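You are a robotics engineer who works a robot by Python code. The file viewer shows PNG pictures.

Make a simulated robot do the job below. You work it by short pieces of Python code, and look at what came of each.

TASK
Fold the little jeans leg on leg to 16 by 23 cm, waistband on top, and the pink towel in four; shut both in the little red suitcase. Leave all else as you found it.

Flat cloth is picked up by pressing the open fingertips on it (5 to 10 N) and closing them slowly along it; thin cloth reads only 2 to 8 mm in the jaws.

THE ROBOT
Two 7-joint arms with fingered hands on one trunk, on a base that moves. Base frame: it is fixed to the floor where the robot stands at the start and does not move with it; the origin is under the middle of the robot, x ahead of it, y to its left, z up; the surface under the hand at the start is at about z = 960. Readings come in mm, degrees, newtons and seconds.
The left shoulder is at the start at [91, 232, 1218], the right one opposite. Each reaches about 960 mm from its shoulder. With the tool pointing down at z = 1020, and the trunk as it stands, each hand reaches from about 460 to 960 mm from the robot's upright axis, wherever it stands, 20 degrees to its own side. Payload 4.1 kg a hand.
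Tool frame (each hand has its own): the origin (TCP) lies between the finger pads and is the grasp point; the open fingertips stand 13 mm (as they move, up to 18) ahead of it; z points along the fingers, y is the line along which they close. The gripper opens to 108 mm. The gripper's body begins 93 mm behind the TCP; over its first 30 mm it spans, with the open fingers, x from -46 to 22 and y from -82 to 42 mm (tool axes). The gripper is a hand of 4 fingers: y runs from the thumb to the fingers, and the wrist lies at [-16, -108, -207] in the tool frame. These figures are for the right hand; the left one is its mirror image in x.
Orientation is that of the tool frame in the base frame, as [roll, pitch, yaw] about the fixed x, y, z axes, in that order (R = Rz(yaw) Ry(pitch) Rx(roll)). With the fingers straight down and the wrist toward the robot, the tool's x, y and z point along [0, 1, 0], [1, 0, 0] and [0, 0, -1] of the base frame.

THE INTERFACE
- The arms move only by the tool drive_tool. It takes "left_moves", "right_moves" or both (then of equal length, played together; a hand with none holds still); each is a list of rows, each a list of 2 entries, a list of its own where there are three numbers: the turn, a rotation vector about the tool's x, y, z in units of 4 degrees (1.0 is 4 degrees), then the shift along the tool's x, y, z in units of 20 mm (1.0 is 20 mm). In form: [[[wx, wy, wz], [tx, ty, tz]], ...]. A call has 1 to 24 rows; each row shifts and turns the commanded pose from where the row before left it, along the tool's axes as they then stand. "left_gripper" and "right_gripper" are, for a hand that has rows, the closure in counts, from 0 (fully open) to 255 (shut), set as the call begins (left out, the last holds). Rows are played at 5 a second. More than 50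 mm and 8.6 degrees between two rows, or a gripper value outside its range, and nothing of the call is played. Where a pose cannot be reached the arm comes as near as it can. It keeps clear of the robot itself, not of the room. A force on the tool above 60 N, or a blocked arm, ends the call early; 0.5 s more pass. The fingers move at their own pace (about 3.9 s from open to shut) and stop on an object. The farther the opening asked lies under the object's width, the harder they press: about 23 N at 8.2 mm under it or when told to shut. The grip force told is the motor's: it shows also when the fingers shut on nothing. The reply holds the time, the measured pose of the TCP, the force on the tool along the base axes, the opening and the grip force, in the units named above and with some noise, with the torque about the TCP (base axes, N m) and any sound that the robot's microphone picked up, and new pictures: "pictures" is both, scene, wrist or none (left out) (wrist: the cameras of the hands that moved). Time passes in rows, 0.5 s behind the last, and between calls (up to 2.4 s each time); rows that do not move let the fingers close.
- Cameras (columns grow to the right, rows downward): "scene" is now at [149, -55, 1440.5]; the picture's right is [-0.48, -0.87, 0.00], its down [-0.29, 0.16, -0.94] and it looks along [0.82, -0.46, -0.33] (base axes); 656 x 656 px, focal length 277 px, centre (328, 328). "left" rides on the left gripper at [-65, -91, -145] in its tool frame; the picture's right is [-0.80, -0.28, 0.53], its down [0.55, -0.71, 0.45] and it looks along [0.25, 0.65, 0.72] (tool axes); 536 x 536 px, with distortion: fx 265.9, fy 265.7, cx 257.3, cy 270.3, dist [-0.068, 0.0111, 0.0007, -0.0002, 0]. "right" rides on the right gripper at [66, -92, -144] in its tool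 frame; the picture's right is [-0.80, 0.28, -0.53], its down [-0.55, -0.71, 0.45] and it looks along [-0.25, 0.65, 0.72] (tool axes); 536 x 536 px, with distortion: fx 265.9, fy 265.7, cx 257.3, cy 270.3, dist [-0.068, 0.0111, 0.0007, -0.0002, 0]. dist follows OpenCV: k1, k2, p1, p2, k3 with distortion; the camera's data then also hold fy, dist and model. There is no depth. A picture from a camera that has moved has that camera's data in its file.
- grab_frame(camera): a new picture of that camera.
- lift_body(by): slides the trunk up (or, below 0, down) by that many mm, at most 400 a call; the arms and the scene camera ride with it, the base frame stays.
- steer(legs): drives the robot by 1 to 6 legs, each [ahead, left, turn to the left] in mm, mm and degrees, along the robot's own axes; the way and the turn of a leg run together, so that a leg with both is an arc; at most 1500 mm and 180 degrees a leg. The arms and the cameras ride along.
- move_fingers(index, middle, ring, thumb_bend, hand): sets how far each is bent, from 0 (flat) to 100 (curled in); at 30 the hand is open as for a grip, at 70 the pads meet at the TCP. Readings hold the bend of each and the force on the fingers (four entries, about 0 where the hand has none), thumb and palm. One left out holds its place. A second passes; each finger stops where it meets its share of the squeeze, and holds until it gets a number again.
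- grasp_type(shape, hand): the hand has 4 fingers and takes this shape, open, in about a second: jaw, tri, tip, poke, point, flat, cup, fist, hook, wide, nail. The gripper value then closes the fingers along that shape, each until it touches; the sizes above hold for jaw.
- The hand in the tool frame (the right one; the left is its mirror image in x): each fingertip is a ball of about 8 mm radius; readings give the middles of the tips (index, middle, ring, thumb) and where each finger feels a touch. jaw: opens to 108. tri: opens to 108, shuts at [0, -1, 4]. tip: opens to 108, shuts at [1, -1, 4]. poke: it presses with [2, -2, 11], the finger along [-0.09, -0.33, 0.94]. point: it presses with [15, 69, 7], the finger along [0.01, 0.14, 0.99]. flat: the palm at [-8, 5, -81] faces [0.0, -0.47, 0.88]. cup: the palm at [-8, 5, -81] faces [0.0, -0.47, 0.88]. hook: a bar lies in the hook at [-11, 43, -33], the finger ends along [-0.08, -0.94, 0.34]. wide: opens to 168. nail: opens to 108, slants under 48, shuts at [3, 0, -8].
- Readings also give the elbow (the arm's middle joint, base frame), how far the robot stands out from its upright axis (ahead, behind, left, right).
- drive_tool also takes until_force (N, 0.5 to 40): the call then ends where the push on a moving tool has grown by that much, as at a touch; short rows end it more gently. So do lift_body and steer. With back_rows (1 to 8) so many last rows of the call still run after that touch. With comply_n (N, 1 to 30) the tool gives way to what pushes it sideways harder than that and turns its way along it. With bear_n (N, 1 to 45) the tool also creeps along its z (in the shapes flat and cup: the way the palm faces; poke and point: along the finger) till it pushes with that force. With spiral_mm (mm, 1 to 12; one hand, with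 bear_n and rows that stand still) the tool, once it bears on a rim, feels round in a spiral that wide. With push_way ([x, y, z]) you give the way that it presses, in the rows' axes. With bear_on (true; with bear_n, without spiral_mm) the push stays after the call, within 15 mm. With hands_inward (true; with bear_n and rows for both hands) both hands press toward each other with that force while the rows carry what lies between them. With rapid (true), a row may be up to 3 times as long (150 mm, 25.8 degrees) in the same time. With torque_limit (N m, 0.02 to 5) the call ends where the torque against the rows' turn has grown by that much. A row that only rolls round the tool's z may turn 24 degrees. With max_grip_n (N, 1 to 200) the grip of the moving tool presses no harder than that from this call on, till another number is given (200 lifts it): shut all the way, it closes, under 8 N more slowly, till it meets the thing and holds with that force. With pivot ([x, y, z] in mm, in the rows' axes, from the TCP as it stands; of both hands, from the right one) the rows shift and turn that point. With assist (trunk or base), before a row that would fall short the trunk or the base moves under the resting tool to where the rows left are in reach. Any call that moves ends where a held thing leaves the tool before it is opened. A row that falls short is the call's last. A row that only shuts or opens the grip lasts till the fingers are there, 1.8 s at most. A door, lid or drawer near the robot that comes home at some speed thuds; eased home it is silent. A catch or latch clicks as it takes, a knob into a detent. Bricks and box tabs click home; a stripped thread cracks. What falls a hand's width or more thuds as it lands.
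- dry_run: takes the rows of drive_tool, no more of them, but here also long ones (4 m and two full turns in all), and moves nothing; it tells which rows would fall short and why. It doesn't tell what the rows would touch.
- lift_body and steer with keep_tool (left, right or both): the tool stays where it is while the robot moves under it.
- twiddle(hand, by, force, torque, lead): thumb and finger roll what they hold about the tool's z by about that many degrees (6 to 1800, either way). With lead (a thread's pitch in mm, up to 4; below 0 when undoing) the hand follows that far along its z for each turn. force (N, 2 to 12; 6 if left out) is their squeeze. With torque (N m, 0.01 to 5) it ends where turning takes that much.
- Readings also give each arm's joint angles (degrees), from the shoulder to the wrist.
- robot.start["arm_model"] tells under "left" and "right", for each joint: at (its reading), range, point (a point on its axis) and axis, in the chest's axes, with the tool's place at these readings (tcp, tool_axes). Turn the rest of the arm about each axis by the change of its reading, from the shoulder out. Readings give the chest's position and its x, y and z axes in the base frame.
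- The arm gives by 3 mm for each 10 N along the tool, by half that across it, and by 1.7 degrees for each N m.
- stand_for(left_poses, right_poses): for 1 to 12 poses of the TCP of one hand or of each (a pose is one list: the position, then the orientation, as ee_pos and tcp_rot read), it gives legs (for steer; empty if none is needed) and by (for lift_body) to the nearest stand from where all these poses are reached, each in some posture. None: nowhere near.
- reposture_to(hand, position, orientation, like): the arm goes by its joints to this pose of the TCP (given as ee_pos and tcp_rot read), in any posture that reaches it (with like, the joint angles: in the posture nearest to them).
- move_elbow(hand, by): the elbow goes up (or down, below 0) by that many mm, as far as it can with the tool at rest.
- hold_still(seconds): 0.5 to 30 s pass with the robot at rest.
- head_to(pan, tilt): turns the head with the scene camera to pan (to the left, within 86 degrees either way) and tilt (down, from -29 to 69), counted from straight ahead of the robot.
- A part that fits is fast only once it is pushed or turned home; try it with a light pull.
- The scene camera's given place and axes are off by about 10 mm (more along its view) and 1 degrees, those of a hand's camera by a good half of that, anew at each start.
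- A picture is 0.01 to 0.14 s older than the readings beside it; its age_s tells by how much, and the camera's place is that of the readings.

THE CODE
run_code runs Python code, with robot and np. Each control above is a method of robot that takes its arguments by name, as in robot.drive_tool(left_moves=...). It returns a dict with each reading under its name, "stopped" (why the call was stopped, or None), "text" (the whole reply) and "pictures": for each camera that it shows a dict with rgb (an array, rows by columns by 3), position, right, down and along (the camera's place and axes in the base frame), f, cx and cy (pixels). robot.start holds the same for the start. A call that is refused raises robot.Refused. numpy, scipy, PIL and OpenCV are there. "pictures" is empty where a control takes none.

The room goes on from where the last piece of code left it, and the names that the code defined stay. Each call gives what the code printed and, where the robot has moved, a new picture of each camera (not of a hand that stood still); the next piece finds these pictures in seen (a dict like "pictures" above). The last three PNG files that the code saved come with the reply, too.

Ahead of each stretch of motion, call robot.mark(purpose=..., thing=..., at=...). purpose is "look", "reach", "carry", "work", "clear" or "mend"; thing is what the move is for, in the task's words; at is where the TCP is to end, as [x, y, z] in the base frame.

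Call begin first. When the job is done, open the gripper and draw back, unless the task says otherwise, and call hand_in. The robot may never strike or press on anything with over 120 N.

Request:
begin()

```text
The code runs in /workdir/runs/start0.
clock: 0.0
left_ee_pos: [674.4, -10.4, 1267.6]
left_tcp_rot: [-179.8, 0.0, 90.0]
left_contact_force: [0.0, 0.0, 0.0]
left_wrist_torque: [0.0, 0.0, 0.0]
left_grip_width: 107.7
left_grasp_force: 0.0
left_shape: jaw
left_bend: [30.0, 30.0, 30.0, 30.0]
left_finger forces: [0.0, 0.0, 0.1, 0.1, 0.1, 0.0]
left_fingertips: [[-9.2, 61.0, 3.9], [9.6, 61.0, 4.5], [28.1, 62.6, 0.7], [6.7, -60.5, 2.0]]
left_joint angles: [101.5, 36.3, -57.9, 94.5, 70.9, -100.0, 75.4]
left_elbow: [451.0, 301.0, 1334.0]
right_ee_pos: [451.0, -502.6, 1215.7]
right_tcp_rot: [-179.8, -0.1, 90.0]
right_contact_force: [0.0, 0.0, 0.0]
right_wrist_torque: [0.0, 0.0, 0.0]
right_grip_width: 108.0
right_grasp_force: 0.1
right_shape: jaw
right_bend: [30.0, 30.0, 30.0, 30.0]
right_finger forces: [0.0, 0.1, 0.1, 0.0, 0.0, 0.0]
right_fingertips: [[8.6, 61.2, 4.4], [-9.6, 62.7, 3.7], [-28.3, 62.1, 0.0], [-7.1, -61.5, 2.2]]
right_joint angles: [3.8, 87.5, 39.8, 125.0, 91.3, -96.8, 34.5]
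right_elbow: [103.0, -622.0, 1198.0]
trunk travel left (down, up): [-700.0, 240.0]
robot x, y, heading: [3.6, -0.8, 0.1]
stands out: [760.0, 290.0, 370.0, 700.0]
chest position: [4.2, -2.4, 1192.8]
chest axes: [[1.0, 0.0, -0.0035], [0.0, 1.0, 0.002], [0.0035, -0.002, 1.0]]
head pan, tilt: [-29.0, 19.2]
at 0 s; pictures: scene, right, left
```

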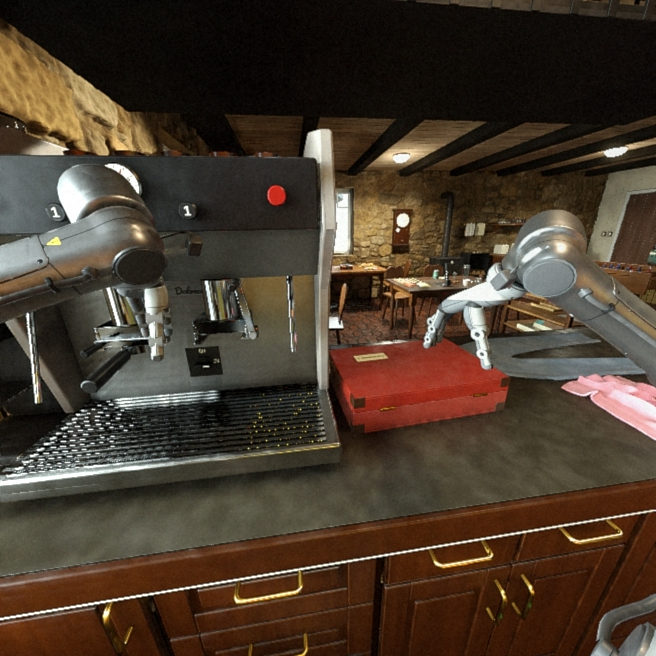

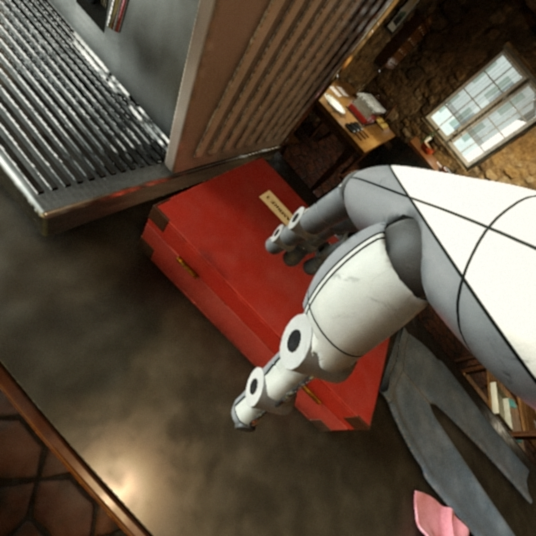

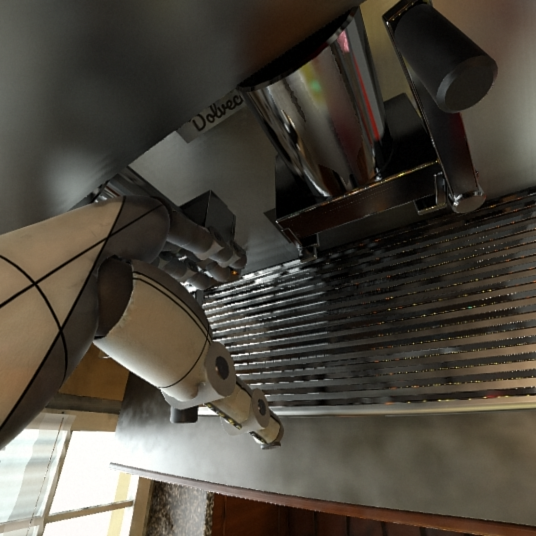

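```python
import numpy as np, cv2, json
from PIL import Image
s=robot.start
for k,v in s.items():
    if k not in('pictures','text'): print(k, v)
for k,p in s['pictures'].items():
    print(k,{a:b for a,b in p.items() if a!='rgb'})
Image.fromarray(s['pictures']['scene']['rgb']).resize((1312,1312),Image.LANCZOS).save('s0.png')
print([m for m in dir(robot) if not m.startswith('_')])
```

```text
stopped None
clock 0.0
left_ee_pos [674.4, -10.4, 1267.6]
left_tcp_rot [-179.8, 0.0, 90.0]
left_contact_force [0.0, 0.0, 0.0]
left_wrist_torque [0.0, 0.0, 0.0]
left_grip_width 107.7
left_grasp_force 0.0
left_shape jaw
left_bend [30.0, 30.0, 30.0, 30.0]
left_finger forces [0.0, 0.0, 0.1, 0.1, 0.1, 0.0]
left_fingertips [[-9.2, 61.0, 3.9], [9.6, 61.0, 4.5], [28.1, 62.6, 0.7], [6.7, -60.5, 2.0]]
left_joint angles [101.5, 36.3, -57.9, 94.5, 70.9, -100.0, 75.4]
left_elbow [451.0, 301.0, 1334.0]
right_ee_pos [451.0, -502.6, 1215.7]
right_tcp_rot [-179.8, -0.1, 90.0]
right_contact_force [0.0, 0.0, 0.0]
right_wrist_torque [0.0, 0.0, 0.0]
right_grip_width 108.0
right_grasp_force 0.1
right_shape jaw
right_bend [30.0, 30.0, 30.0, 30.0]
right_finger forces [0.0, 0.1, 0.1, 0.0, 0.0, 0.0]
right_fingertips [[8.6, 61.2, 4.4], [-9.6, 62.7, 3.7], [-28.3, 62.1, 0.0], [-7.1, -61.5, 2.2]]
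right_joint angles [3.8, 87.5, 39.8, 125.0, 91.3, -96.8, 34.5]
right_elbow [103.0, -622.0, 1198.0]
trunk travel left (down, up) [-700.0, 240.0]
robot x, y, heading [3.6, -0.8, 0.1]
stands out [760.0, 290.0, 370.0, 700.0]
chest position [4.2, -2.4, 1192.8]
chest axes [[1.0, 0.0, -0.0035], [0.0, 1.0, 0.002], [0.0035, -0.002, 1.0]]
head pan, tilt [-29.0, 19.2]
arm_model {'left': {'at': [101.45, 36.34, -57.87, 94.49, 70.86, -100.04, 75.35], 'range': [[-66.0, 170.0], [-23.0, 147.0], [-147.0, 147.0], [2.0, 144.0], [-164.0, 164.0], [-115.0, 115.0], [-172.0, 172.0]], 'point': [[65.8, 168.0, 0.2], [87.1, 234.0, 25.0], [193.3, 263.7, 57.1], [446.4, 303.5, 141.8], [485.7, 208.8, 182.4], [556.7, 11.9, 286.4], [590.0, 11.7, 242.5]], 'axis': [[0.001, -0.9559, -0.2936], [-0.2018, -0.2878, 0.9362], [-0.9249, -0.2585, -0.2788], [0.3423, -0.2467, -0.9066], [-0.0926, 0.9514, -0.2939], [-0.7711, -0.2553, -0.5833], [-0.6042, 0.0041, 0.7968]], 'slides': [False, False, False, False, False, False, False], 'tcp': [665.6, -5.3, 79.8], 'tool_axes': [[0.0005, 1.0, -0.0047], [1.0, -0.0005, 0.003], [0.003, -0.0047, -1.0]]}, 'right': {'at': [3.83, 87.46, 39.76, 125.04, 91.34, -96.8, 34.47], 'range': [[-66.0, 170.0], [-23.0, 147.0], [-147.0, 147.0], [2.0, 144.0], [-164.0, 164.0], [-115.0, 115.0], [-172.0, 172.0]], 'point': [[65.8, -163.3, 0.9], [67.3, -236.9, 1.1], [69.9, -351.6, -3.7], [98.8, -619.7, 6.9], [173.8, -586.2, 80.4], [333.4, -513.4, 234.9], [366.7, -513.5, 191.2]], 'axis': [[-0.001, -0.9548, 0.2974], [-0.9975, -0.0199, -0.0673], [0.0227, -0.9989, -0.0416], [-0.689, -0.0458, 0.7233], [0.5801, 0.5634, 0.5882], [0.4504, -0.8236, 0.3447], [0.6052, -0.0022, -0.7961]], 'slides': [False, False, False, False, False, False, False], 'tcp': [442.5, -497.8, 28.4], 'tool_axes': [[0.0002, 1.0, -0.0026],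 [1.0, -0.0002, 0.0042], [0.0042, -0.0026, -1.0]]}}
scene {'position': array([ 149. ,  -55. , 1440.5]), 'right': array([-0.4848, -0.8746,  0.    ]), 'down': array([-0.291 ,  0.1614, -0.943 ]), 'along': array([ 0.8248, -0.4572, -0.3328]), 'f': 276.9, 'cx': 328.0, 'cy': 328.0, 'age_s': 0.018}
right {'position': array([ 358.9, -437.7, 1361.2]), 'right': array([ 0.2837, -0.798 ,  0.5316]), 'down': array([-0.7068, -0.5487, -0.4464]), 'along': array([ 0.648 , -0.2491, -0.7198]), 'f': 265.9, 'cx': 257.3, 'cy': 270.3, 'fy': 265.7, 'dist': array([-0.068 ,  0.0111,  0.0007, -0.0002,  0.    ]), 'model': 'radial', 'age_s': 0.051}
left {'position': array([ 582.9,  -75.6, 1412.8]), 'right': array([-0.2856, -0.7985, -0.53  ]), 'down': array([-0.7065,  0.5491, -0.4465]), 'along': array([ 0.6475,  0.247 , -0.7209]), 'f': 265.9, 'cx': 257.3, 'cy': 270.3, 'fy': 265.7, 'dist': array([-0.068 ,  0.0111,  0.0007, -0.0002,  0.    ]), 'model': 'radial', 'age_s': 0.044}
['Refused', 'start']
at 0 s; pictures: s0.png
```

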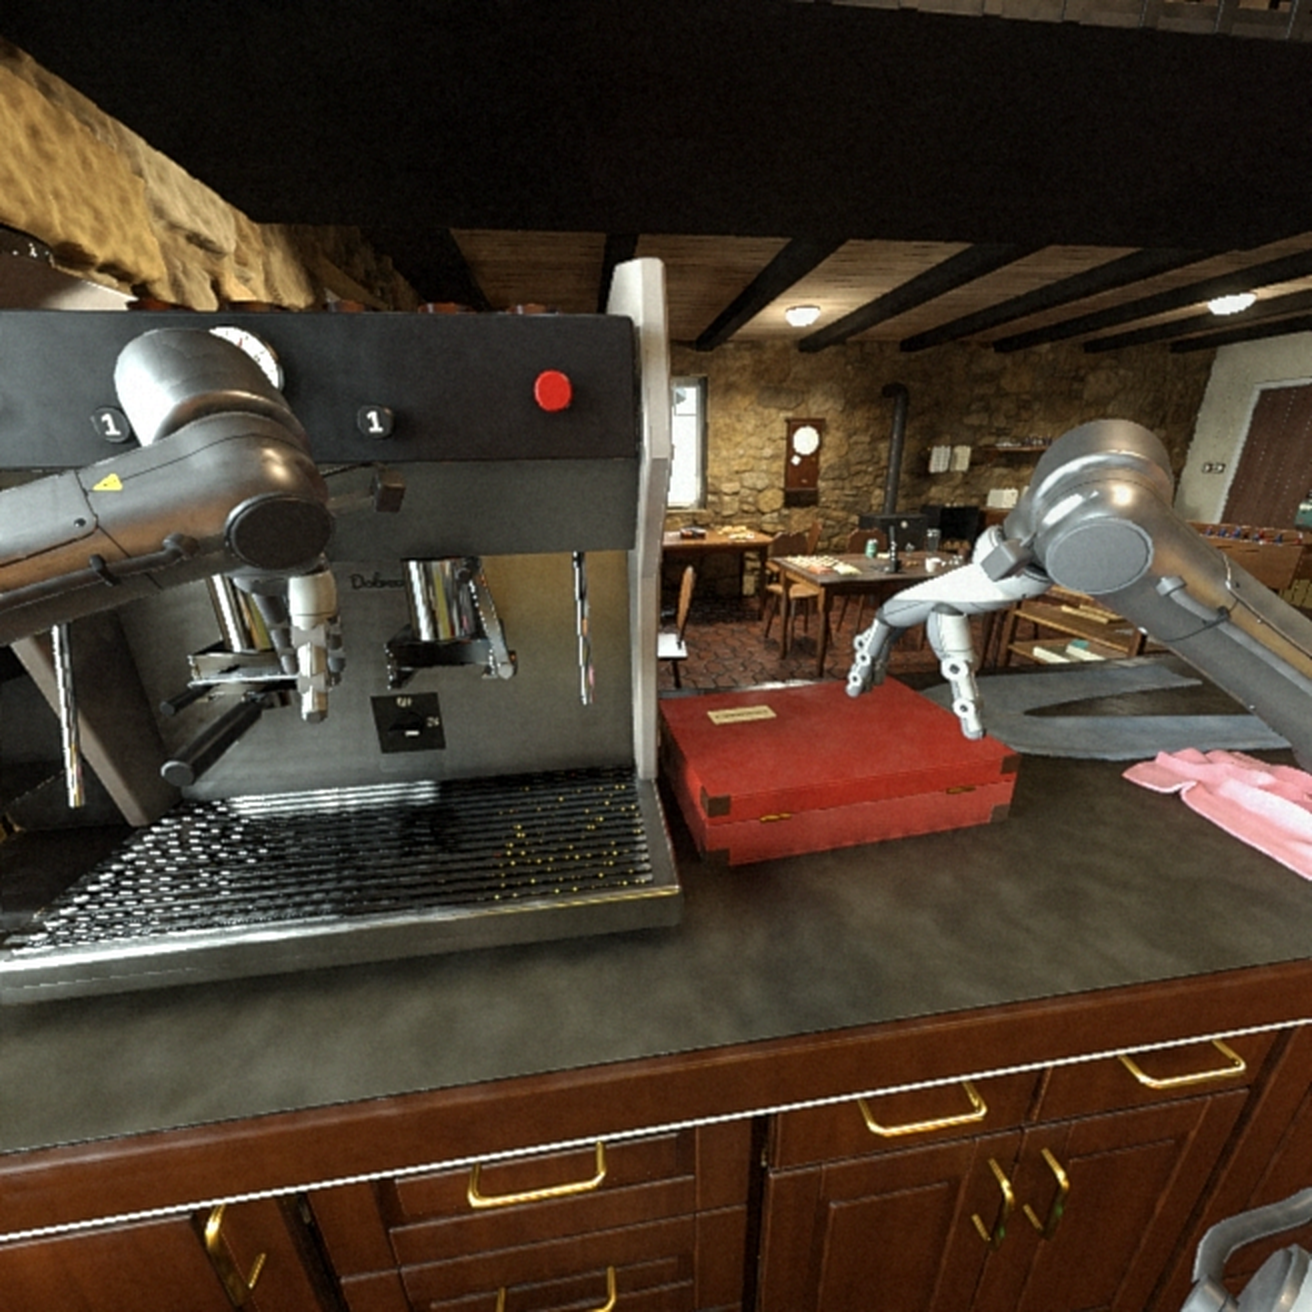

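```python
from scipy.spatial.transform import Rotation as Rot
np.set_printoptions(precision=1,suppress=True,linewidth=160)
def ray(p,u,v):
    if 'dist' in p and p['dist'] is not None:
        K=np.array([[p['f'],0,p['cx']],[0,p.get('fy',p['f']),p['cy']],[0,0,1.]])
        x,y=cv2.undistortPoints(np.array([[[u,v]]],float),K,np.array(p['dist'],float))[0,0]
    else:
        x,y=(u-p['cx'])/p['f'],(v-p['cy'])/p['f']
    d=np.array(p['along'])+x*np.array(p['right'])+y*np.array(p['down'])
    return np.array(p['position'],float),d/np.linalg.norm(d)
def onz(p,u,v,z):
    o,d=ray(p,u,v); return o+d*(z-o[2])/d[2]
def proj(p,P):
    P=np.atleast_2d(np.array(P,float))-np.array(p['position'])
    c=np.stack([P@p['right'],P@p['down'],P@p['along']],1)
    x,y=c[:,0]/c[:,2],c[:,1]/c[:,2]
    if 'dist' in p and p['dist'] is not None:
        k1,k2,p1,p2,k3=p['dist']; r2=x*x+y*y; g=1+k1*r2+k2*r2*r2+k3*r2**3
        x,y=x*g+2*p1*x*y+p2*(r2+2*x*x), y*g+p1*(r2+2*y*y)+2*p2*x*y
    return np.stack([p['cx']+p['f']*x,p['cy']+p.get('fy',p['f'])*y],1)
def tri(obs):
    A=np.zeros((3,3));b=np.zeros(3)
    for p,u,v in obs:
        o,d=ray(p,u,v);M=np.eye(3)-np.outer(d,d);A+=M;b+=M@o
    X=np.linalg.solve(A,b)
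    return X,[np.linalg.norm(np.cross(X-ray(p,u,v)[0],ray(p,u,v)[1])) for p,u,v in obs]
def crop(p,box,name,sc=4,grid=20):
    x0,y0,x1,y1=box
    im=cv2.resize(np.ascontiguousarray(p['rgb'][y0:y1,x0:x1]),None,fx=sc,fy=sc,interpolation=cv2.INTER_CUBIC)
    if grid:
        for x in range((x0//grid+1)*grid,x1,grid):
            X=int((x-x0+.5)*sc);cv2.line(im,(X,0),(X,8),(0,255,255),1);cv2.putText(im,str(x),(X-12,20),0,.35,(0,255,255),1)
        for y in range((y0//grid+1)*grid,y1,grid):
            Y=int((y-y0+.5)*sc);cv2.line(im,(0,Y),(8,Y),(0,255,255),1);cv2.putText(im,str(y),(10,Y+4),0,.35,(0,255,255),1)
    Image.fromarray(im).save(name)
S0=s['pictures']['scene'];R0=s['pictures']['right'];L0=s['pictures']['left']
for uv in [(0,577),(200,550),(400,518),(655,479)]: print(onz(S0,*uv,960))
for uv in [(365,433),(503,410)]: print(onz(S0,*uv,960))
robot.mark(purpose="look",thing="suitcase, jeans and towel",at=[451,-503,1216])
r=robot.head_to(pan=-62,tilt=32)
S1=r['pictures']['scene'];print({a:b for a,b in S1.items() if a!='rgb'})
Image.fromarray(S1['rgb']).resize((1312,1312),Image.LANCZOS).save('s1.png')
```

```text
[611.8 239.6 960. ]
[508.9 -21.2 960. ]
[ 393.7 -336.4  960. ]
[ 202.1 -850.3  960. ]
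[ 601.2 -411.9  960. ]
[ 488.3 -810.3  960. ]
{'position': array([ 102.9,  -93.3, 1417.1]), 'right': array([-0.9, -0.5,  0. ]), 'down': array([-0.3,  0.5, -0.8]), 'along': array([ 0.4, -0.7, -0.5]), 'f': 276.9, 'cx': 328.0, 'cy': 328.0, 'age_s': 0.036}
at 1 s; pictures: scene, s1.png
```

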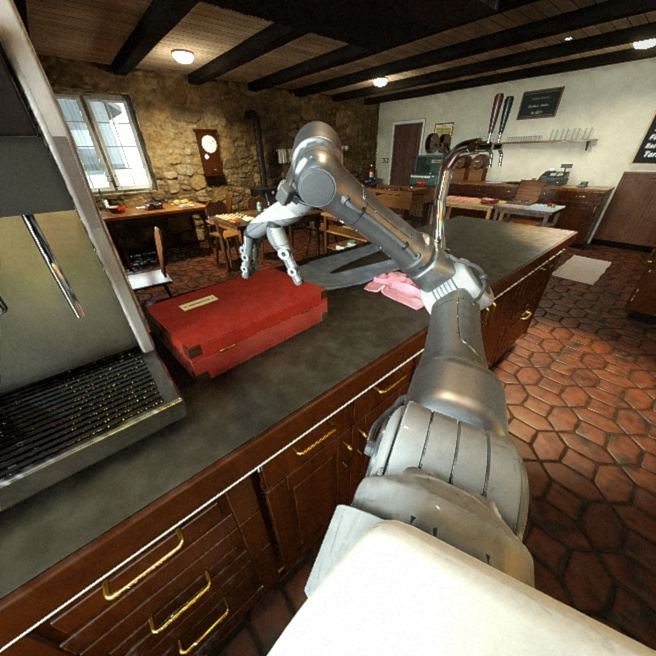

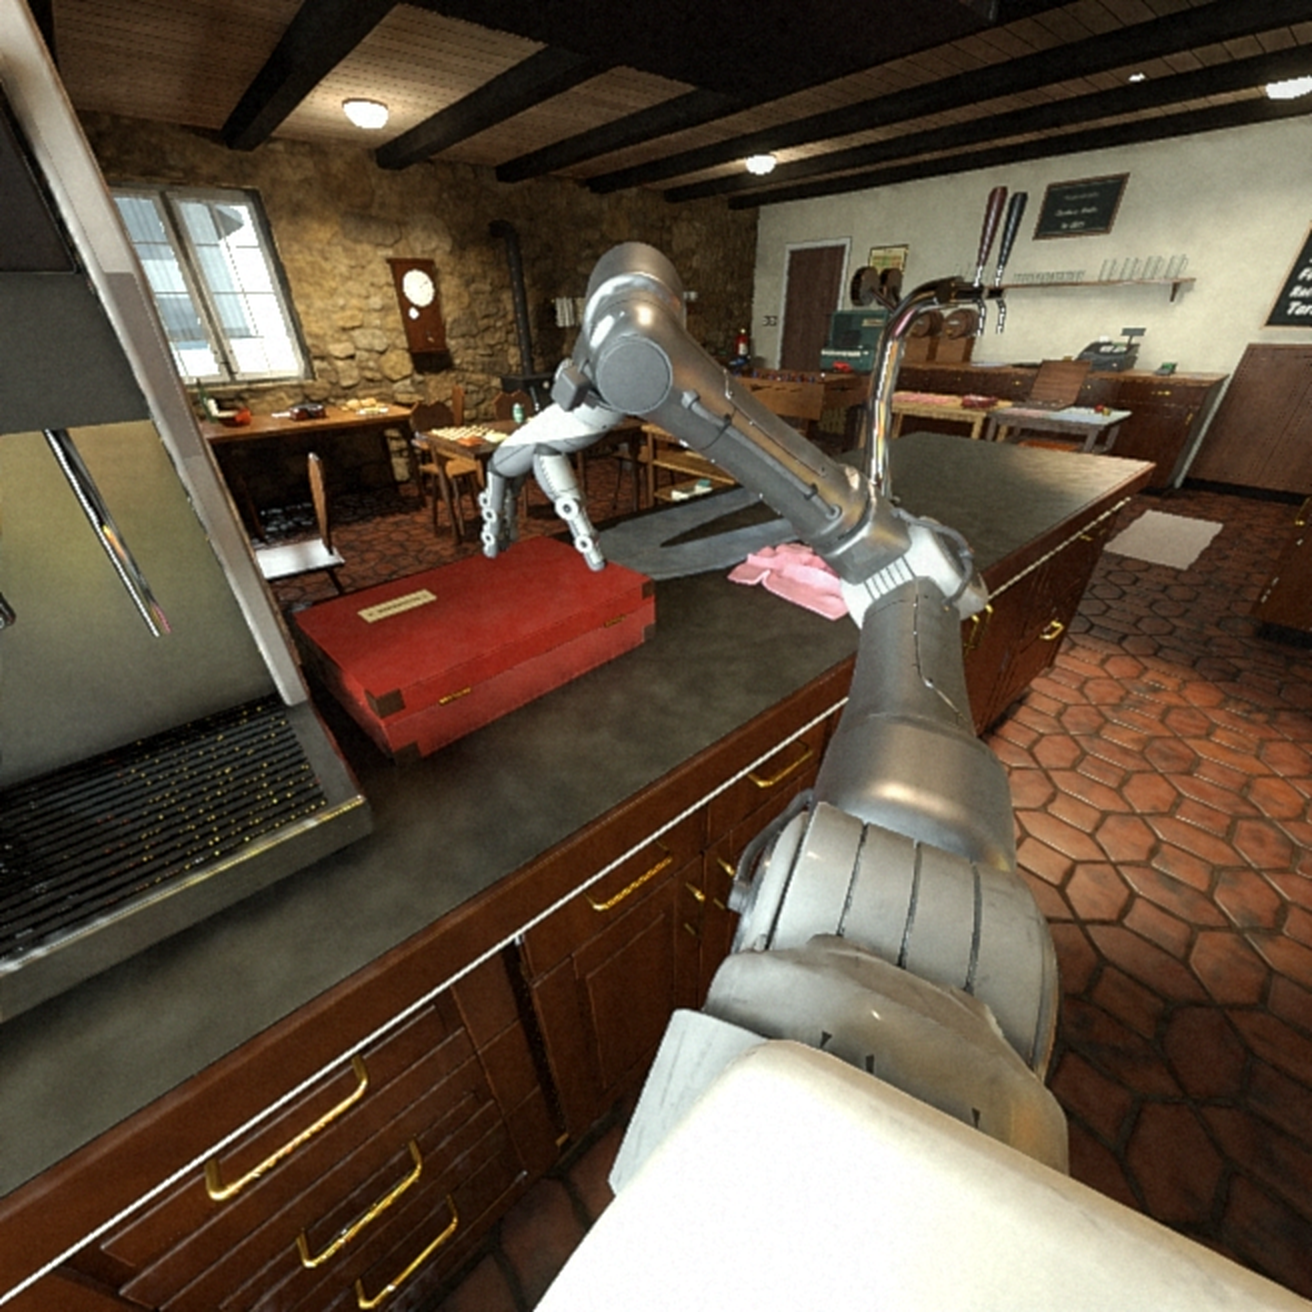

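```python
np.set_printoptions(precision=2,suppress=True,linewidth=160)
crop(S0,(320,320,540,450),'a.png',5)
crop(R0,(120,130,420,450),'b.png',4)
crop(S1,(130,230,450,400),'c.png',4)
```

```text
at 1 s; pictures: a.png, b.png, c.png
```

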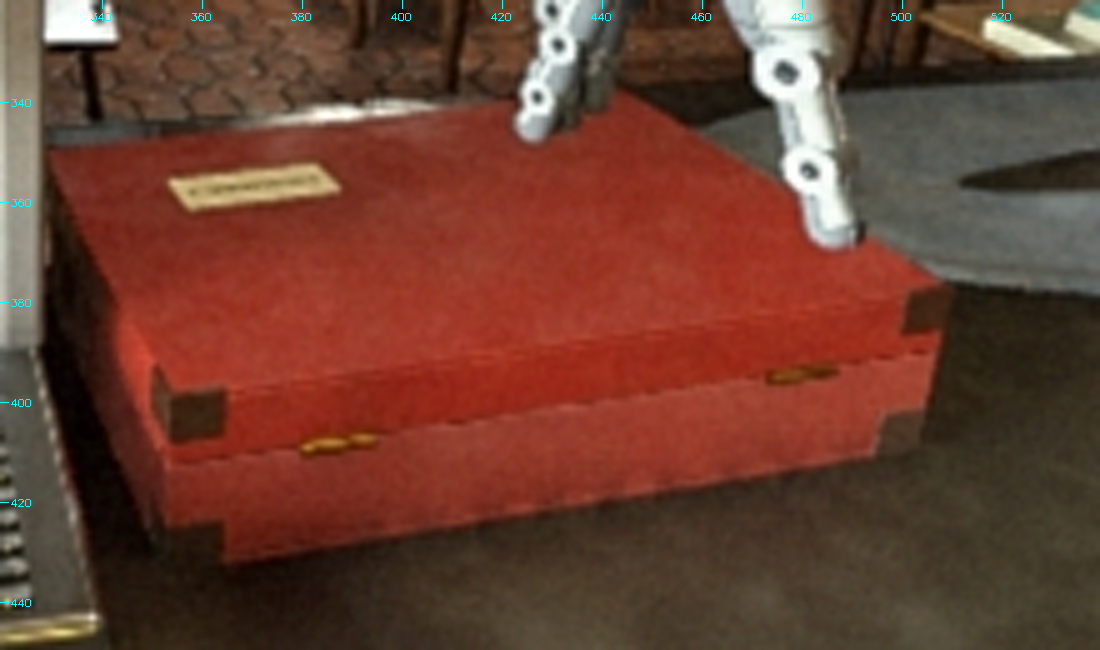

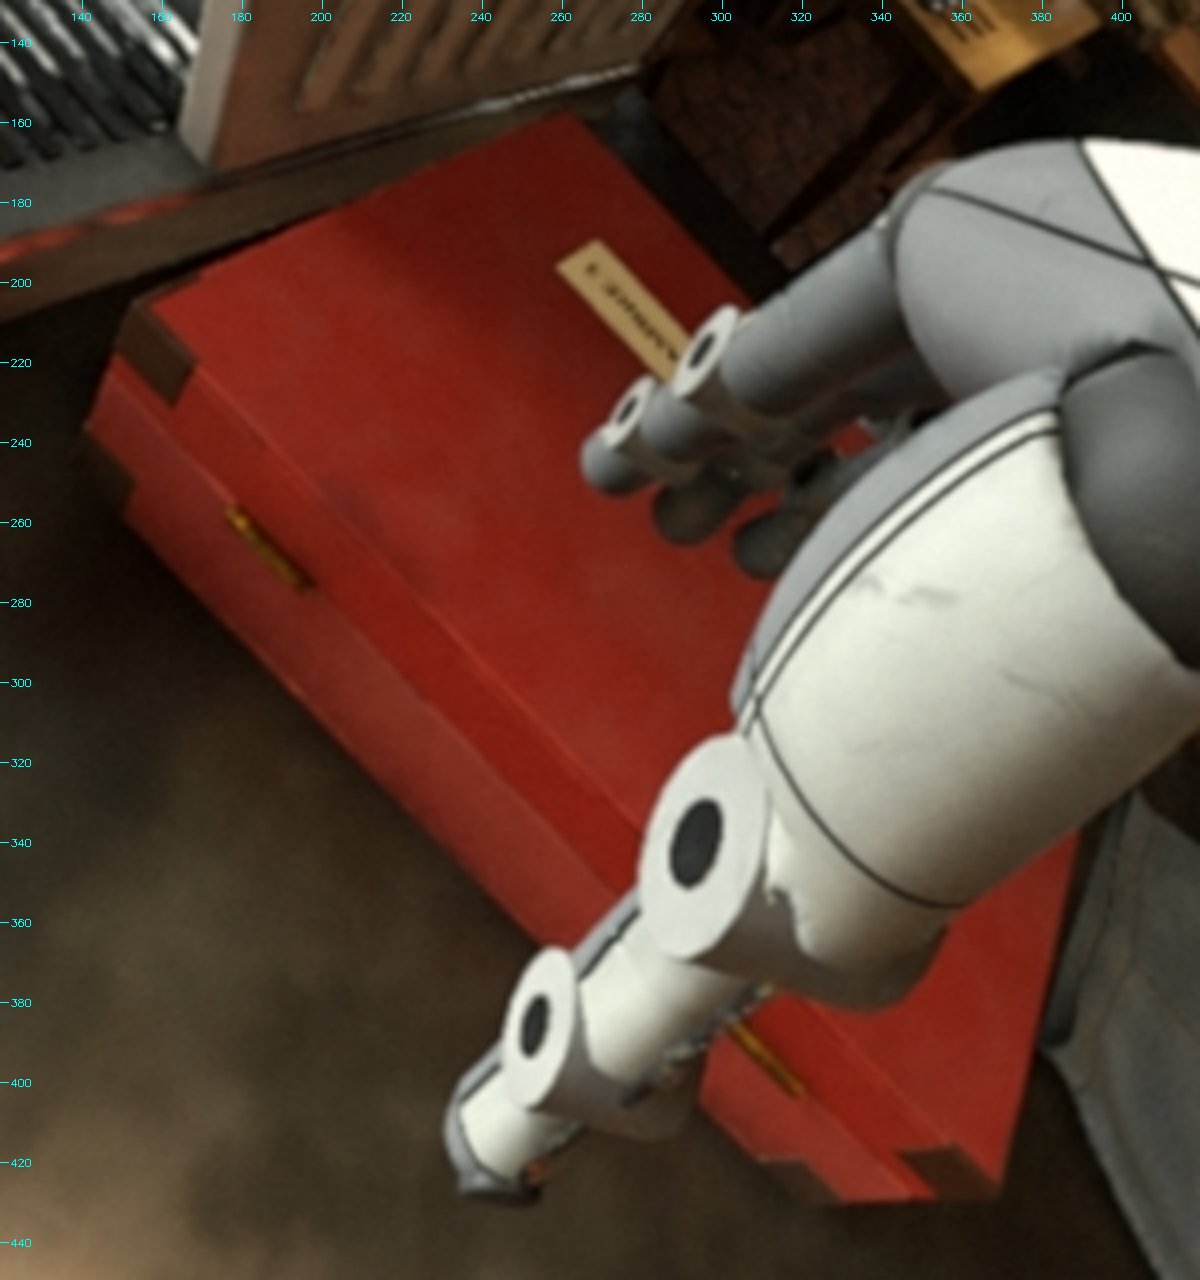

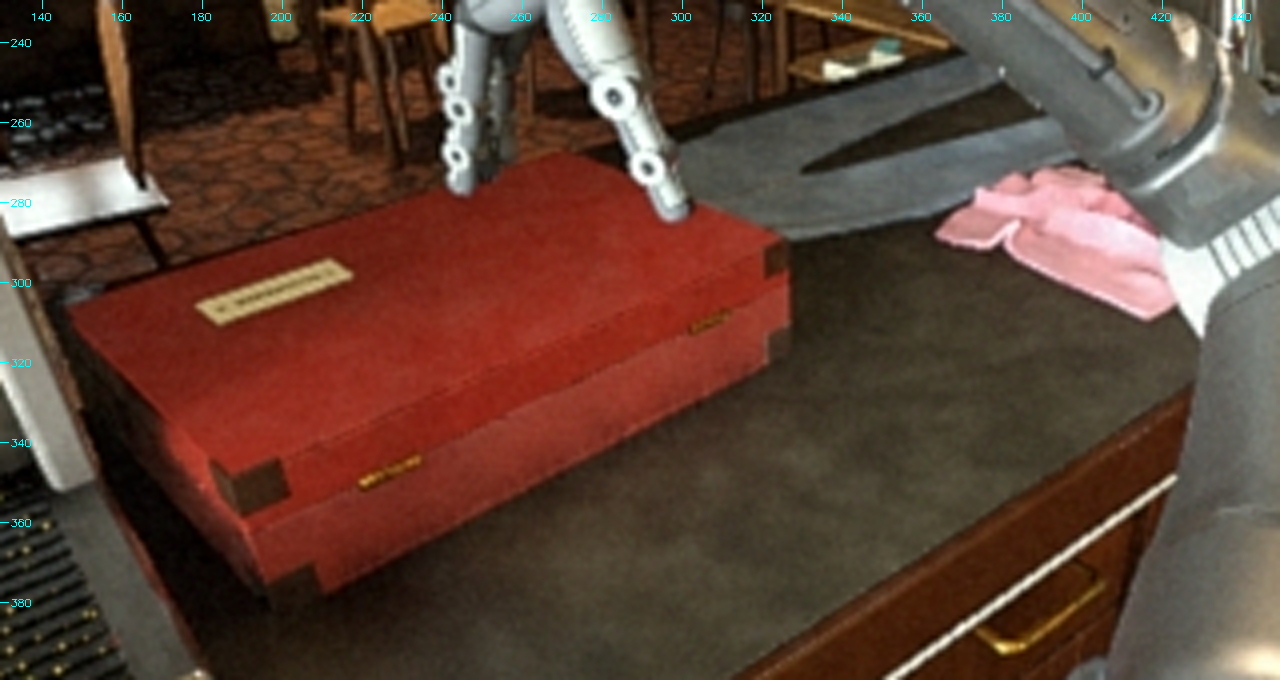

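```python
pts={'NL_top':[(S0,353.5,398),(S1,188,348),(R0,156,205)],
'NR_top':[(S0,509.5,376),(S1,326.5,289),(R0,369,428)],
'FL_top':[(S0,329,350),(S1,146.5,306.5),(R0,261,157)],
'FR_top':[(S0,445,338),(S1,271,267.5)],
'hingeL':[(S0,387,408),(S1,227,347.5),(R0,186.5,266.5)],
'NLb':[(S0,364,432),(S1,211,378),(R0,150.5,258)],
'towel_c':[(S0,561,387),(S1,363,288),(R0,414,490)]}
for k,o in pts.items():
    X,e=tri(o);print(k,X,np.array(e))
for uv in [(655,479),(0,577)]:print(onz(S0,*uv,960))
for uv in [(0,597),(260,435),(427,326),(578,232),(463,217),(304,259),(376,243)]:print(uv,onz(S1,*uv,960))
print('towel');
for uv in [(363,288),(416,309),(395,271)]:print(uv,onz(S1,*uv,960))
print('jeans')
for uv in [(383,391),(400,330),(432,405),(531,500),(470,530)]:print(uv,onz(R0,*uv,960))
crop(R0,(360,300,536,536),'b.png',5)
crop(S0,(450,300,656,450),'a.png',6)
crop(S1,(400,60,656,330),'c.png',4)
```

```text
NL_top [ 599.83 -373.21 1072.86] [ 2.49 12.22  9.85]
NR_top [ 492.37 -812.44 1057.4 ] [7.84 7.15 2.39]
FL_top [ 857.92 -451.7  1076.95] [ 2.01 13.96 12.04]
FR_top [ 772.03 -893.17 1057.16] [8.13 8.13]
hingeL [ 573.44 -451.77 1032.71] [ 4.23 10.86  8.27]
NLb [ 590.1  -399.28  971.25] [ 4.02 11.96  9.45]
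towel_c [  460.9  -1069.9    965.27] [7.05 5.13 2.81]
[ 202.09 -850.33  960.  ]
[611.84 239.59 960.  ]
(0, 597) [506.44  -4.85 960.  ]
(260, 435) [ 376.87 -333.49  960.  ]
(427, 326) [ 173.73 -892.85  960.  ]
(578, 232) [ -504.86 -2666.09   960.  ]
(463, 217) [  258.51 -2866.26   960.  ]
(304, 259) [  862.67 -1265.48   960.  ]
(376, 243) [  639.28 -1728.58   960.  ]
towel
(363, 288) [  459.88 -1069.66   960.  ]
(416, 309) [ 230.23 -990.31  960.  ]
(395, 271) [  401.2  -1318.24   960.  ]
jeans
(383, 391) [ 632.01 -973.09  960.  ]
(400, 330) [  844.15 -1052.93   960.  ]
(432, 405) [  677.06 -1177.07   960.  ]
(531, 500) [  579.19 -1684.94   960.  ]
(470, 530) [  435.87 -1281.3    960.  ]
at 1 s; pictures: b.png, a.png, c.png
```

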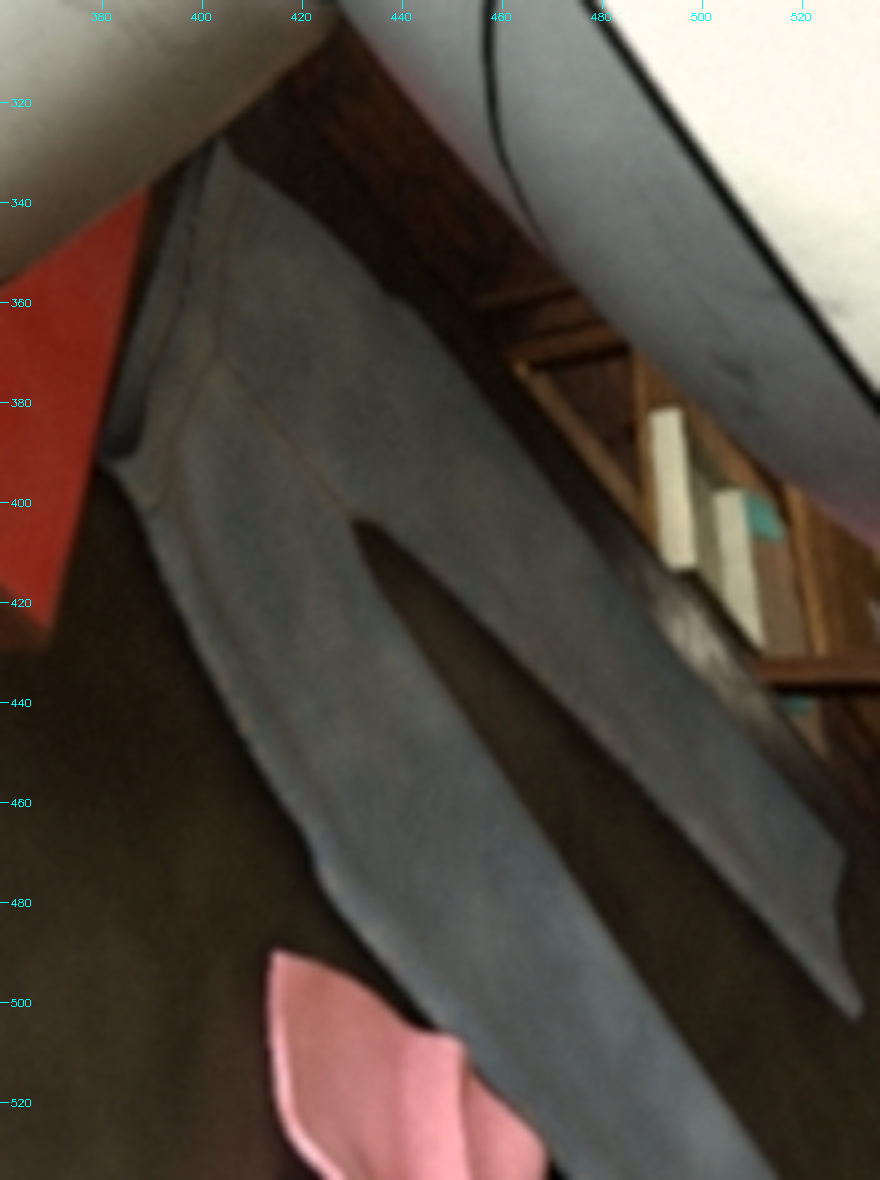

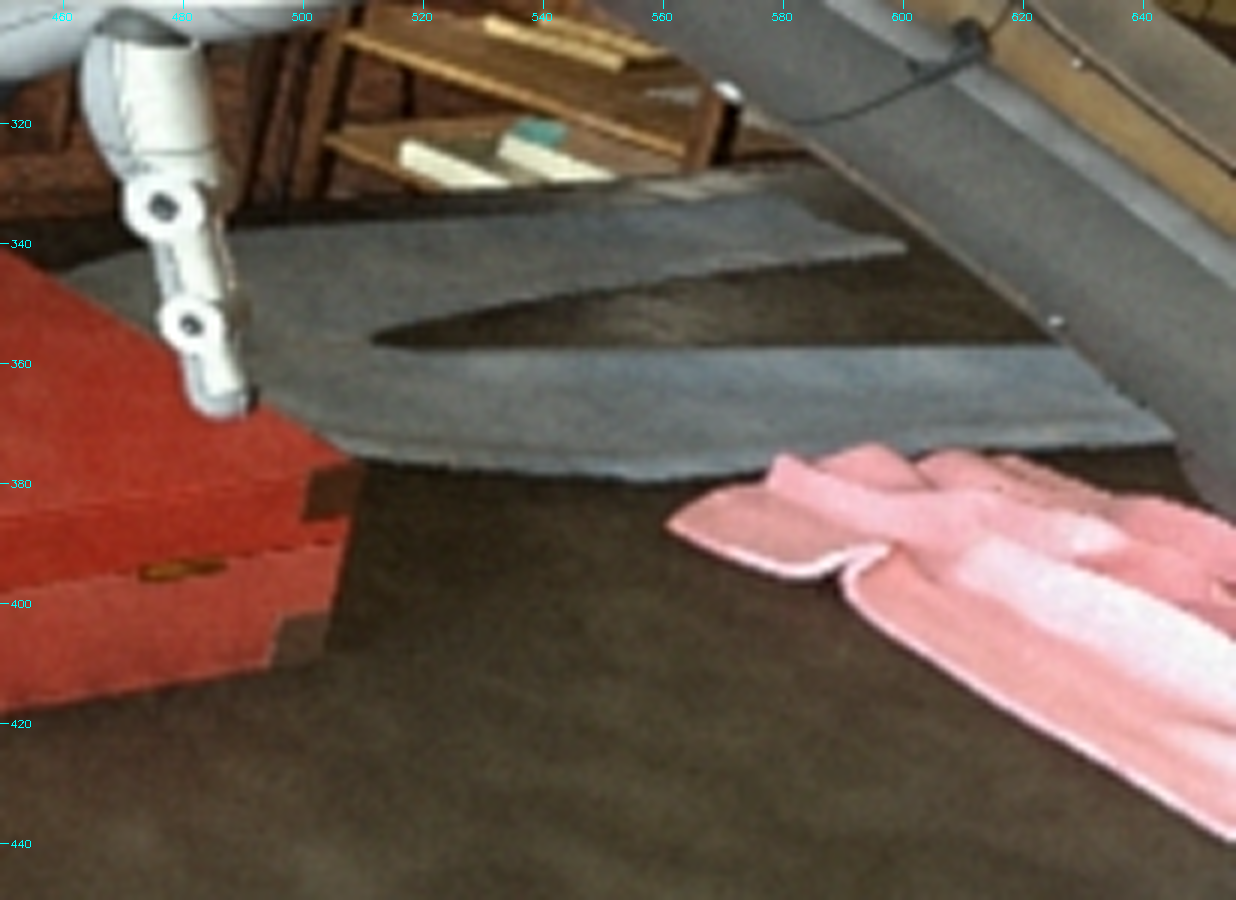

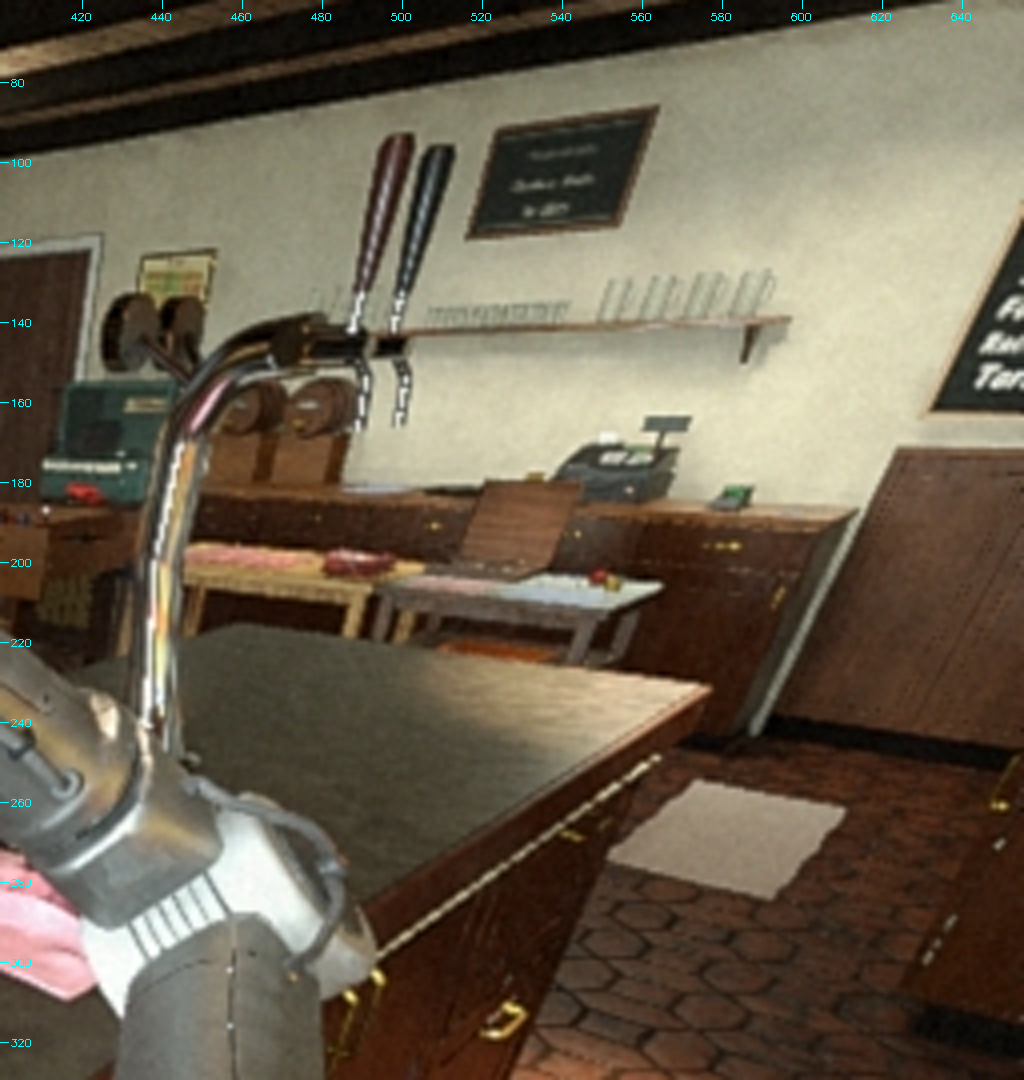

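```python
TH=np.radians(-20.6)
U=np.array([np.cos(TH),np.sin(TH),0]);V=np.array([-np.sin(TH),np.cos(TH),0])
def uv(P): P=np.array(P,float);return np.array([P@U,P@V,P[2]])
for n,q in [('backcab',(627,307)),('backcab2',(655,322)),('mat',(551,274)),('mat',(574,254)),('mat',(611,261)),('mat',(592,283)),('wall',(590,244)),('wall',(655,252)),('bar foot',(530,333))]:
    print(n,uv(onz(S1,*q,0)))
for n,q in [('barend',(578,232)),('barend far',(463,217)),('tap',(440,250))]:
    print(n,uv(onz(S1,*q,960)))
# coffee machine
print('machine tray corner',uv(tri([(S0,339,446),(S1,183,400),(R0,43,217)])[0]))
print('machine side',uv(tri([(S0,323,390),(S1,146,352),(R0,171,171)])[0]))
AM=s['arm_model']
def fk(hand,q,chest_p,chest_ax):
    m=AM[hand];R=np.eye(3);t=np.zeros(3);pts=[]
    for i in range(7):
        p=np.array(m['point'][i]);a=np.array(m['axis'][i]);a=a/np.linalg.norm(a)
        pts.append(R@p+t)
        Ri=Rot.from_rotvec(a*np.radians(q[i]-m['at'][i])).as_matrix()
        t=R@(p-Ri@p)+t;R=R@Ri
    C=np.array(chest_ax).T;cp=np.array(chest_p)
    tcp=C@(R@np.array(m['tcp'])+t)+cp
    Rt=C@R@np.array(m['tool_axes']).T
    return tcp,Rt,np.array([C@p+cp for p in pts])
for h in('left','right'):
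    print(fk(h,s[h+'_joint angles'],s['chest position'],s['chest axes']))
print(r['text'])
```

```text
backcab [  -26.51 -4300.41     0.  ]
backcab2 [ -258.16 -4078.46     0.  ]
mat [  820.07 -4831.32     0.  ]
mat [  837.74 -6202.45     0.  ]
mat [  362.39 -6200.59     0.  ]
mat [  371.59 -4859.35     0.  ]
wall [  793.9  -7182.38     0.  ]
wall [  -54.93 -7397.4      0.  ]
bar foot [  500.76 -2909.63    -0.  ]
barend [  465.46 -2673.25   960.  ]
barend far [ 1250.45 -2592.04   960.  ]
tap [  875.24 -1553.61   960.  ]
machine tray corner [ 582.09  -84.11 1041.24]
machine side [ 780.8   -74.68 1045.61]
(array([ 669.75,   -8.6 , 1270.34]), array([[ 0.,  1., -0.],
       [ 1., -0., -0.],
       [-0., -0., -1.]]), array([[  70.  ,  165.6 , 1193.11],
       [  91.38,  231.54, 1217.98],
       [ 197.7 ,  261.08, 1249.84],
       [ 451.09,  300.46, 1333.88],
       [ 490.42,  205.62, 1374.11],
       [ 561.58,    8.37, 1477.34],
       [ 594.72,    8.21, 1433.33]]))
(array([ 446.85, -500.62, 1219.03]), array([[ 0.,  1.,  0.],
       [ 1., -0., -0.],
       [-0.,  0., -1.]]), array([[  70.  , -165.7 , 1193.14],
       [  71.49, -239.3 , 1193.19],
       [  74.05, -354.  , 1188.23],
       [ 102.92, -622.12, 1198.38],
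       [ 178.19, -588.81, 1271.69],
       [ 338.33, -516.4 , 1425.83],
       [ 371.5 , -516.48, 1382.03]]))
clock: 1.4
left_ee_pos: [674.5, -10.1, 1267.7]
left_tcp_rot: [-179.7, 0.0, 90.0]
left_contact_force: [0.1, 0.0, 0.1]
left_wrist_torque: [-0.01, 0.0, 0.0]
left_grip_width: 107.7
left_grasp_force: 0.0
left_shape: jaw
left_bend: [30.0, 30.0, 30.0, 30.0]
left_finger forces: [0.1, 0.0, 0.0, 0.1, 0.1, 0.0]
left_fingertips: [[-9.2, 61.0, 3.9], [9.6, 61.0, 4.5], [28.1, 62.6, 0.7], [6.7, -60.5, 2.0]]
left_joint angles: [101.5, 36.3, -57.9, 94.4, 70.9, -100.1, 75.3]
left_elbow: [451.0, 301.0, 1334.0]
right_ee_pos: [450.7, -502.9, 1215.4]
right_tcp_rot: [-179.8, -0.1, 90.0]
right_contact_force: [-0.1, 0.1, 0.2]
right_wrist_torque: [0.0, 0.01, -0.01]
right_grip_width: 108.0
right_grasp_force: 0.1
right_shape: jaw
right_bend: [30.0, 30.0, 30.0, 30.0]
right_finger forces: [0.0, 0.0, 0.0, 0.0, 0.1, 0.1]
right_fingertips: [[8.6, 61.2, 4.4], [-9.6, 62.7, 3.7], [-28.3, 62.1, 0.0], [-7.1, -61.5, 2.2]]
right_joint angles: [3.8, 87.4, 39.8, 125.0, 91.4, -96.9, 34.4]
right_elbow: [103.0, -622.0, 1198.0]
trunk travel left (down, up): [-700.0, 240.0]
robot x, y, heading: [3.6, -0.8, 0.1]
stands out: [760.0, 290.0, 370.0, 700.0]
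chest position: [4.1, -2.4, 1192.8]
chest axes: [[1.0, 0.0, -0.0035], [0.0, 1.0, 0.002], [0.0035, -0.002, 1.0]]
head pan, tilt: [-62.1, 32.0]
at 1 s; pictures: none, as the robot has not moved
```

```python
print('handle',[uv(tri([(S0,88,386),(L0,466,82)])[0])], tri([(S0,88,386),(L0,466,82)])[1], uv(s['left_ee_pos']))
from scipy.interpolate import PchipInterpolator, CubicSpline
ST=dict(r)
def upd(r):
    global ST
    for k,v in r.items():
        if k not in('pictures',): ST[k]=v
    return r
def Rof(rpy): return Rot.from_euler('xyz',rpy,degrees=True).as_matrix()
def rpy(R): return Rot.from_matrix(R).as_euler('xyz',degrees=True)
def pose(h): return np.array(ST[h+'_ee_pos'],float),Rof(ST[h+'_tcp_rot'])
def Rdown(yawy,tilt=0,side=0):
    # tool y (thumb->fingers) points to azimuth yawy; tilt>0 swings the fingers (z) toward +y ; side: about tool y
    R=Rof([180,0,yawy+90])
    return R@Rot.from_euler('x',-tilt,degrees=True).as_matrix()@Rot.from_euler('y',side,degrees=True).as_matrix()
def rows_from(p0,R0_,seq):
    rows=[];p,R=np.array(p0,float),R0_
    for q,Q in seq:
        w=Rot.from_matrix(R.T@Q).as_rotvec(degrees=True);t=R.T@(np.array(q)-p)
        rows.append([list(map(float,w/4)),list(map(float,t/20))]);p,R=np.array(q,float),Q
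    return rows
def dense(p0,R0_,wps,smooth=True):
    P=[np.array(p0,float)]+[np.array(w[0],float) for w in wps];Rs=[R0_]
    for w in wps: Rs.append(Rs[-1] if w[1] is None else w[1])
    c=[0]
    for i in range(1,len(P)):
        a=np.linalg.norm(Rot.from_matrix(Rs[i-1].T@Rs[i]).as_rotvec(degrees=True))
        c.append(c[-1]+max(np.linalg.norm(P[i]-P[i-1]),a*5.8,1e-3))
    c=np.array(c);P=np.array(P)
    from scipy.spatial.transform import Slerp
    sl=Slerp(c,Rot.from_matrix(np.array(Rs)))
    if smooth and len(P)>2: f=PchipInterpolator(c,P,axis=0)
    else: f=lambda x:np.array([np.interp(x,c,P[:,k]) for k in range(3)])
    return (lambda a:(f(min(a,1)*c[-1]),sl(min(min(a,1)*c[-1],c[-1])).as_matrix())),c[-1]
def ease(n):
    if n<5: return np.arange(1,n+1)/n
    w=np.ones(n);w[0]=w[-1]=.5
    if n>=8: w[0]=w[-1]=.35;w[1]=w[-2]=.75
    return np.cumsum(w)/w.sum()
def plan(left=None,right=None,step=40,n=None,smooth=True,start=None):
    fs={};st={}
    for h,w in(('left',left),('right',right)):
        if w is not None:
            st[h]=start[h] if start and h in start else pose(h)
            fs[h]=dense(*st[h],w,smooth)
    L=max(f[1] for f in fs.values())
    if n is None:
        n=max(1,int(np.ceil(L/step)));n+= 2 if n>=6 else (1 if n>=4 else 0)
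    while True:
        out={h+'_moves':rows_from(*st[h],[fs[h][0](a) for a in ease(n)]) for h in fs}
        if all(np.linalg.norm(x[0])*4<8.5 and np.linalg.norm(x[1])*20<49.5 for m in out.values() for x in m):break
        n+=1
    return out
def brief(r,hands=('left','right')):
    print('t',r.get('clock'),'stopped:',r.get('stopped'),'base',r.get('robot x, y, heading'),'out',r.get('stands out'))
    for h in hands:
        if h+'_ee_pos' in r:
            print(' ',h,'uv',uv(r[h+'_ee_pos']).round(1),'rot',r[h+'_tcp_rot'],'F',r[h+'_contact_force'],'w',r[h+'_grip_width'],'gf',r[h+'_grasp_force'],'ff',r[h+'_finger forces'],'q',r[h+'_joint angles'],'elb',uv(r[h+'_elbow']).round())
    known=('clock','left_','right_','trunk travel','robot x','stands out','chest','head pan')
    for l in r['text'].split('\n'):
        if not l.startswith(known) and l.strip(): print('  >>',l)
def drive(mv,quiet=False,**kw):
    n=len(next(iter(mv.values())));k=int(np.ceil(n/24));sz=int(np.ceil(n/k));pics=kw.pop('pictures',None)
    for i in range(0,n,sz):
        a={h:m[i:i+sz] for h,m in mv.items()}
        if pics and i+sz>=n:a['pictures']=pics
        r=upd(robot.drive_tool(**a,**kw))
        if r['stopped']:break
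    if not quiet: brief(r,[h[:-6] for h in mv])
    return r
def W(u,v,z): return U*u+V*v+np.array([0,0,z])
mv=plan(left=[(W(500,235,1268),None),([420,210,1180],Rdown(-10,15))],right=[([420,-230,1180],Rdown(10,15))])
print(len(mv['left_moves']))
d=robot.dry_run(**mv);print(d)
```

```text
handle [array([ 455.01,  171.98, 1384.34])] [np.float64(91.25311728851833), np.float64(91.25311728851868)] [ 634.94  227.55 1267.6 ]
12
{'stopped': None, 'text': 'left hand would fall short: row 8, 9, 10, 11, 12 (row 8: joint 4 at its end (1 is at the shoulder); short by 10.0 mm and 1.0 degrees; another posture of the arm reaches the last pose; with assist the robot looks for a place from which the rows are in reach)\nright hand would fall short: row 6, 7, 8, 9, 10, 11, 12 (row 6: joint 4 at its end (1 is at the shoulder); short by 5.0 mm and 0.0 degrees; another posture of the arm reaches the last pose; with assist the robot looks for a place from which the rows are in reach)\nleft fingertips at the last pose, as now bent (base frame): [[476.0, 192.0, 1192.0], [480.0, 211.0, 1192.0], [483.0, 228.0, 1196.0], [363.0, 228.0, 1162.0]]\nright fingertips at the last pose, as now bent (base frame): [[476.0, -209.0, 1193.0], [481.0, -228.0, 1194.0], [483.0, -246.0, 1197.0], [363.0, -245.0, 1163.0]]', 'left hand would fall short': 'row 8, 9, 10, 11, 12 (row 8: joint 4 at its end (1 is at the shoulder); short by 10.0 mm and 1.0 degrees; another posture of the arm reaches the last pose; with assist the robot looks for a place from which the rows are in reach)', 'right hand would fall short': 'row 6, 7, 8, 9, 10, 11, 12 (row 6: joint 4 at its end (1 is at the shoulder); short by 5.0 mm and 0.0 degrees; another posture of the arm reaches the last pose; with assist the robot looks for a place from which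 the rows are in reach)', 'left fingertips at the last pose, as now bent (base frame)': [[476.0, 192.0, 1192.0], [480.0, 211.0, 1192.0], [483.0, 228.0, 1196.0], [363.0, 228.0, 1162.0]], 'right fingertips at the last pose, as now bent (base frame)': [[476.0, -209.0, 1193.0], [481.0, -228.0, 1194.0], [483.0, -246.0, 1197.0], [363.0, -245.0, 1163.0]], 'pictures': {}}
at 1 s; pictures: scene
```

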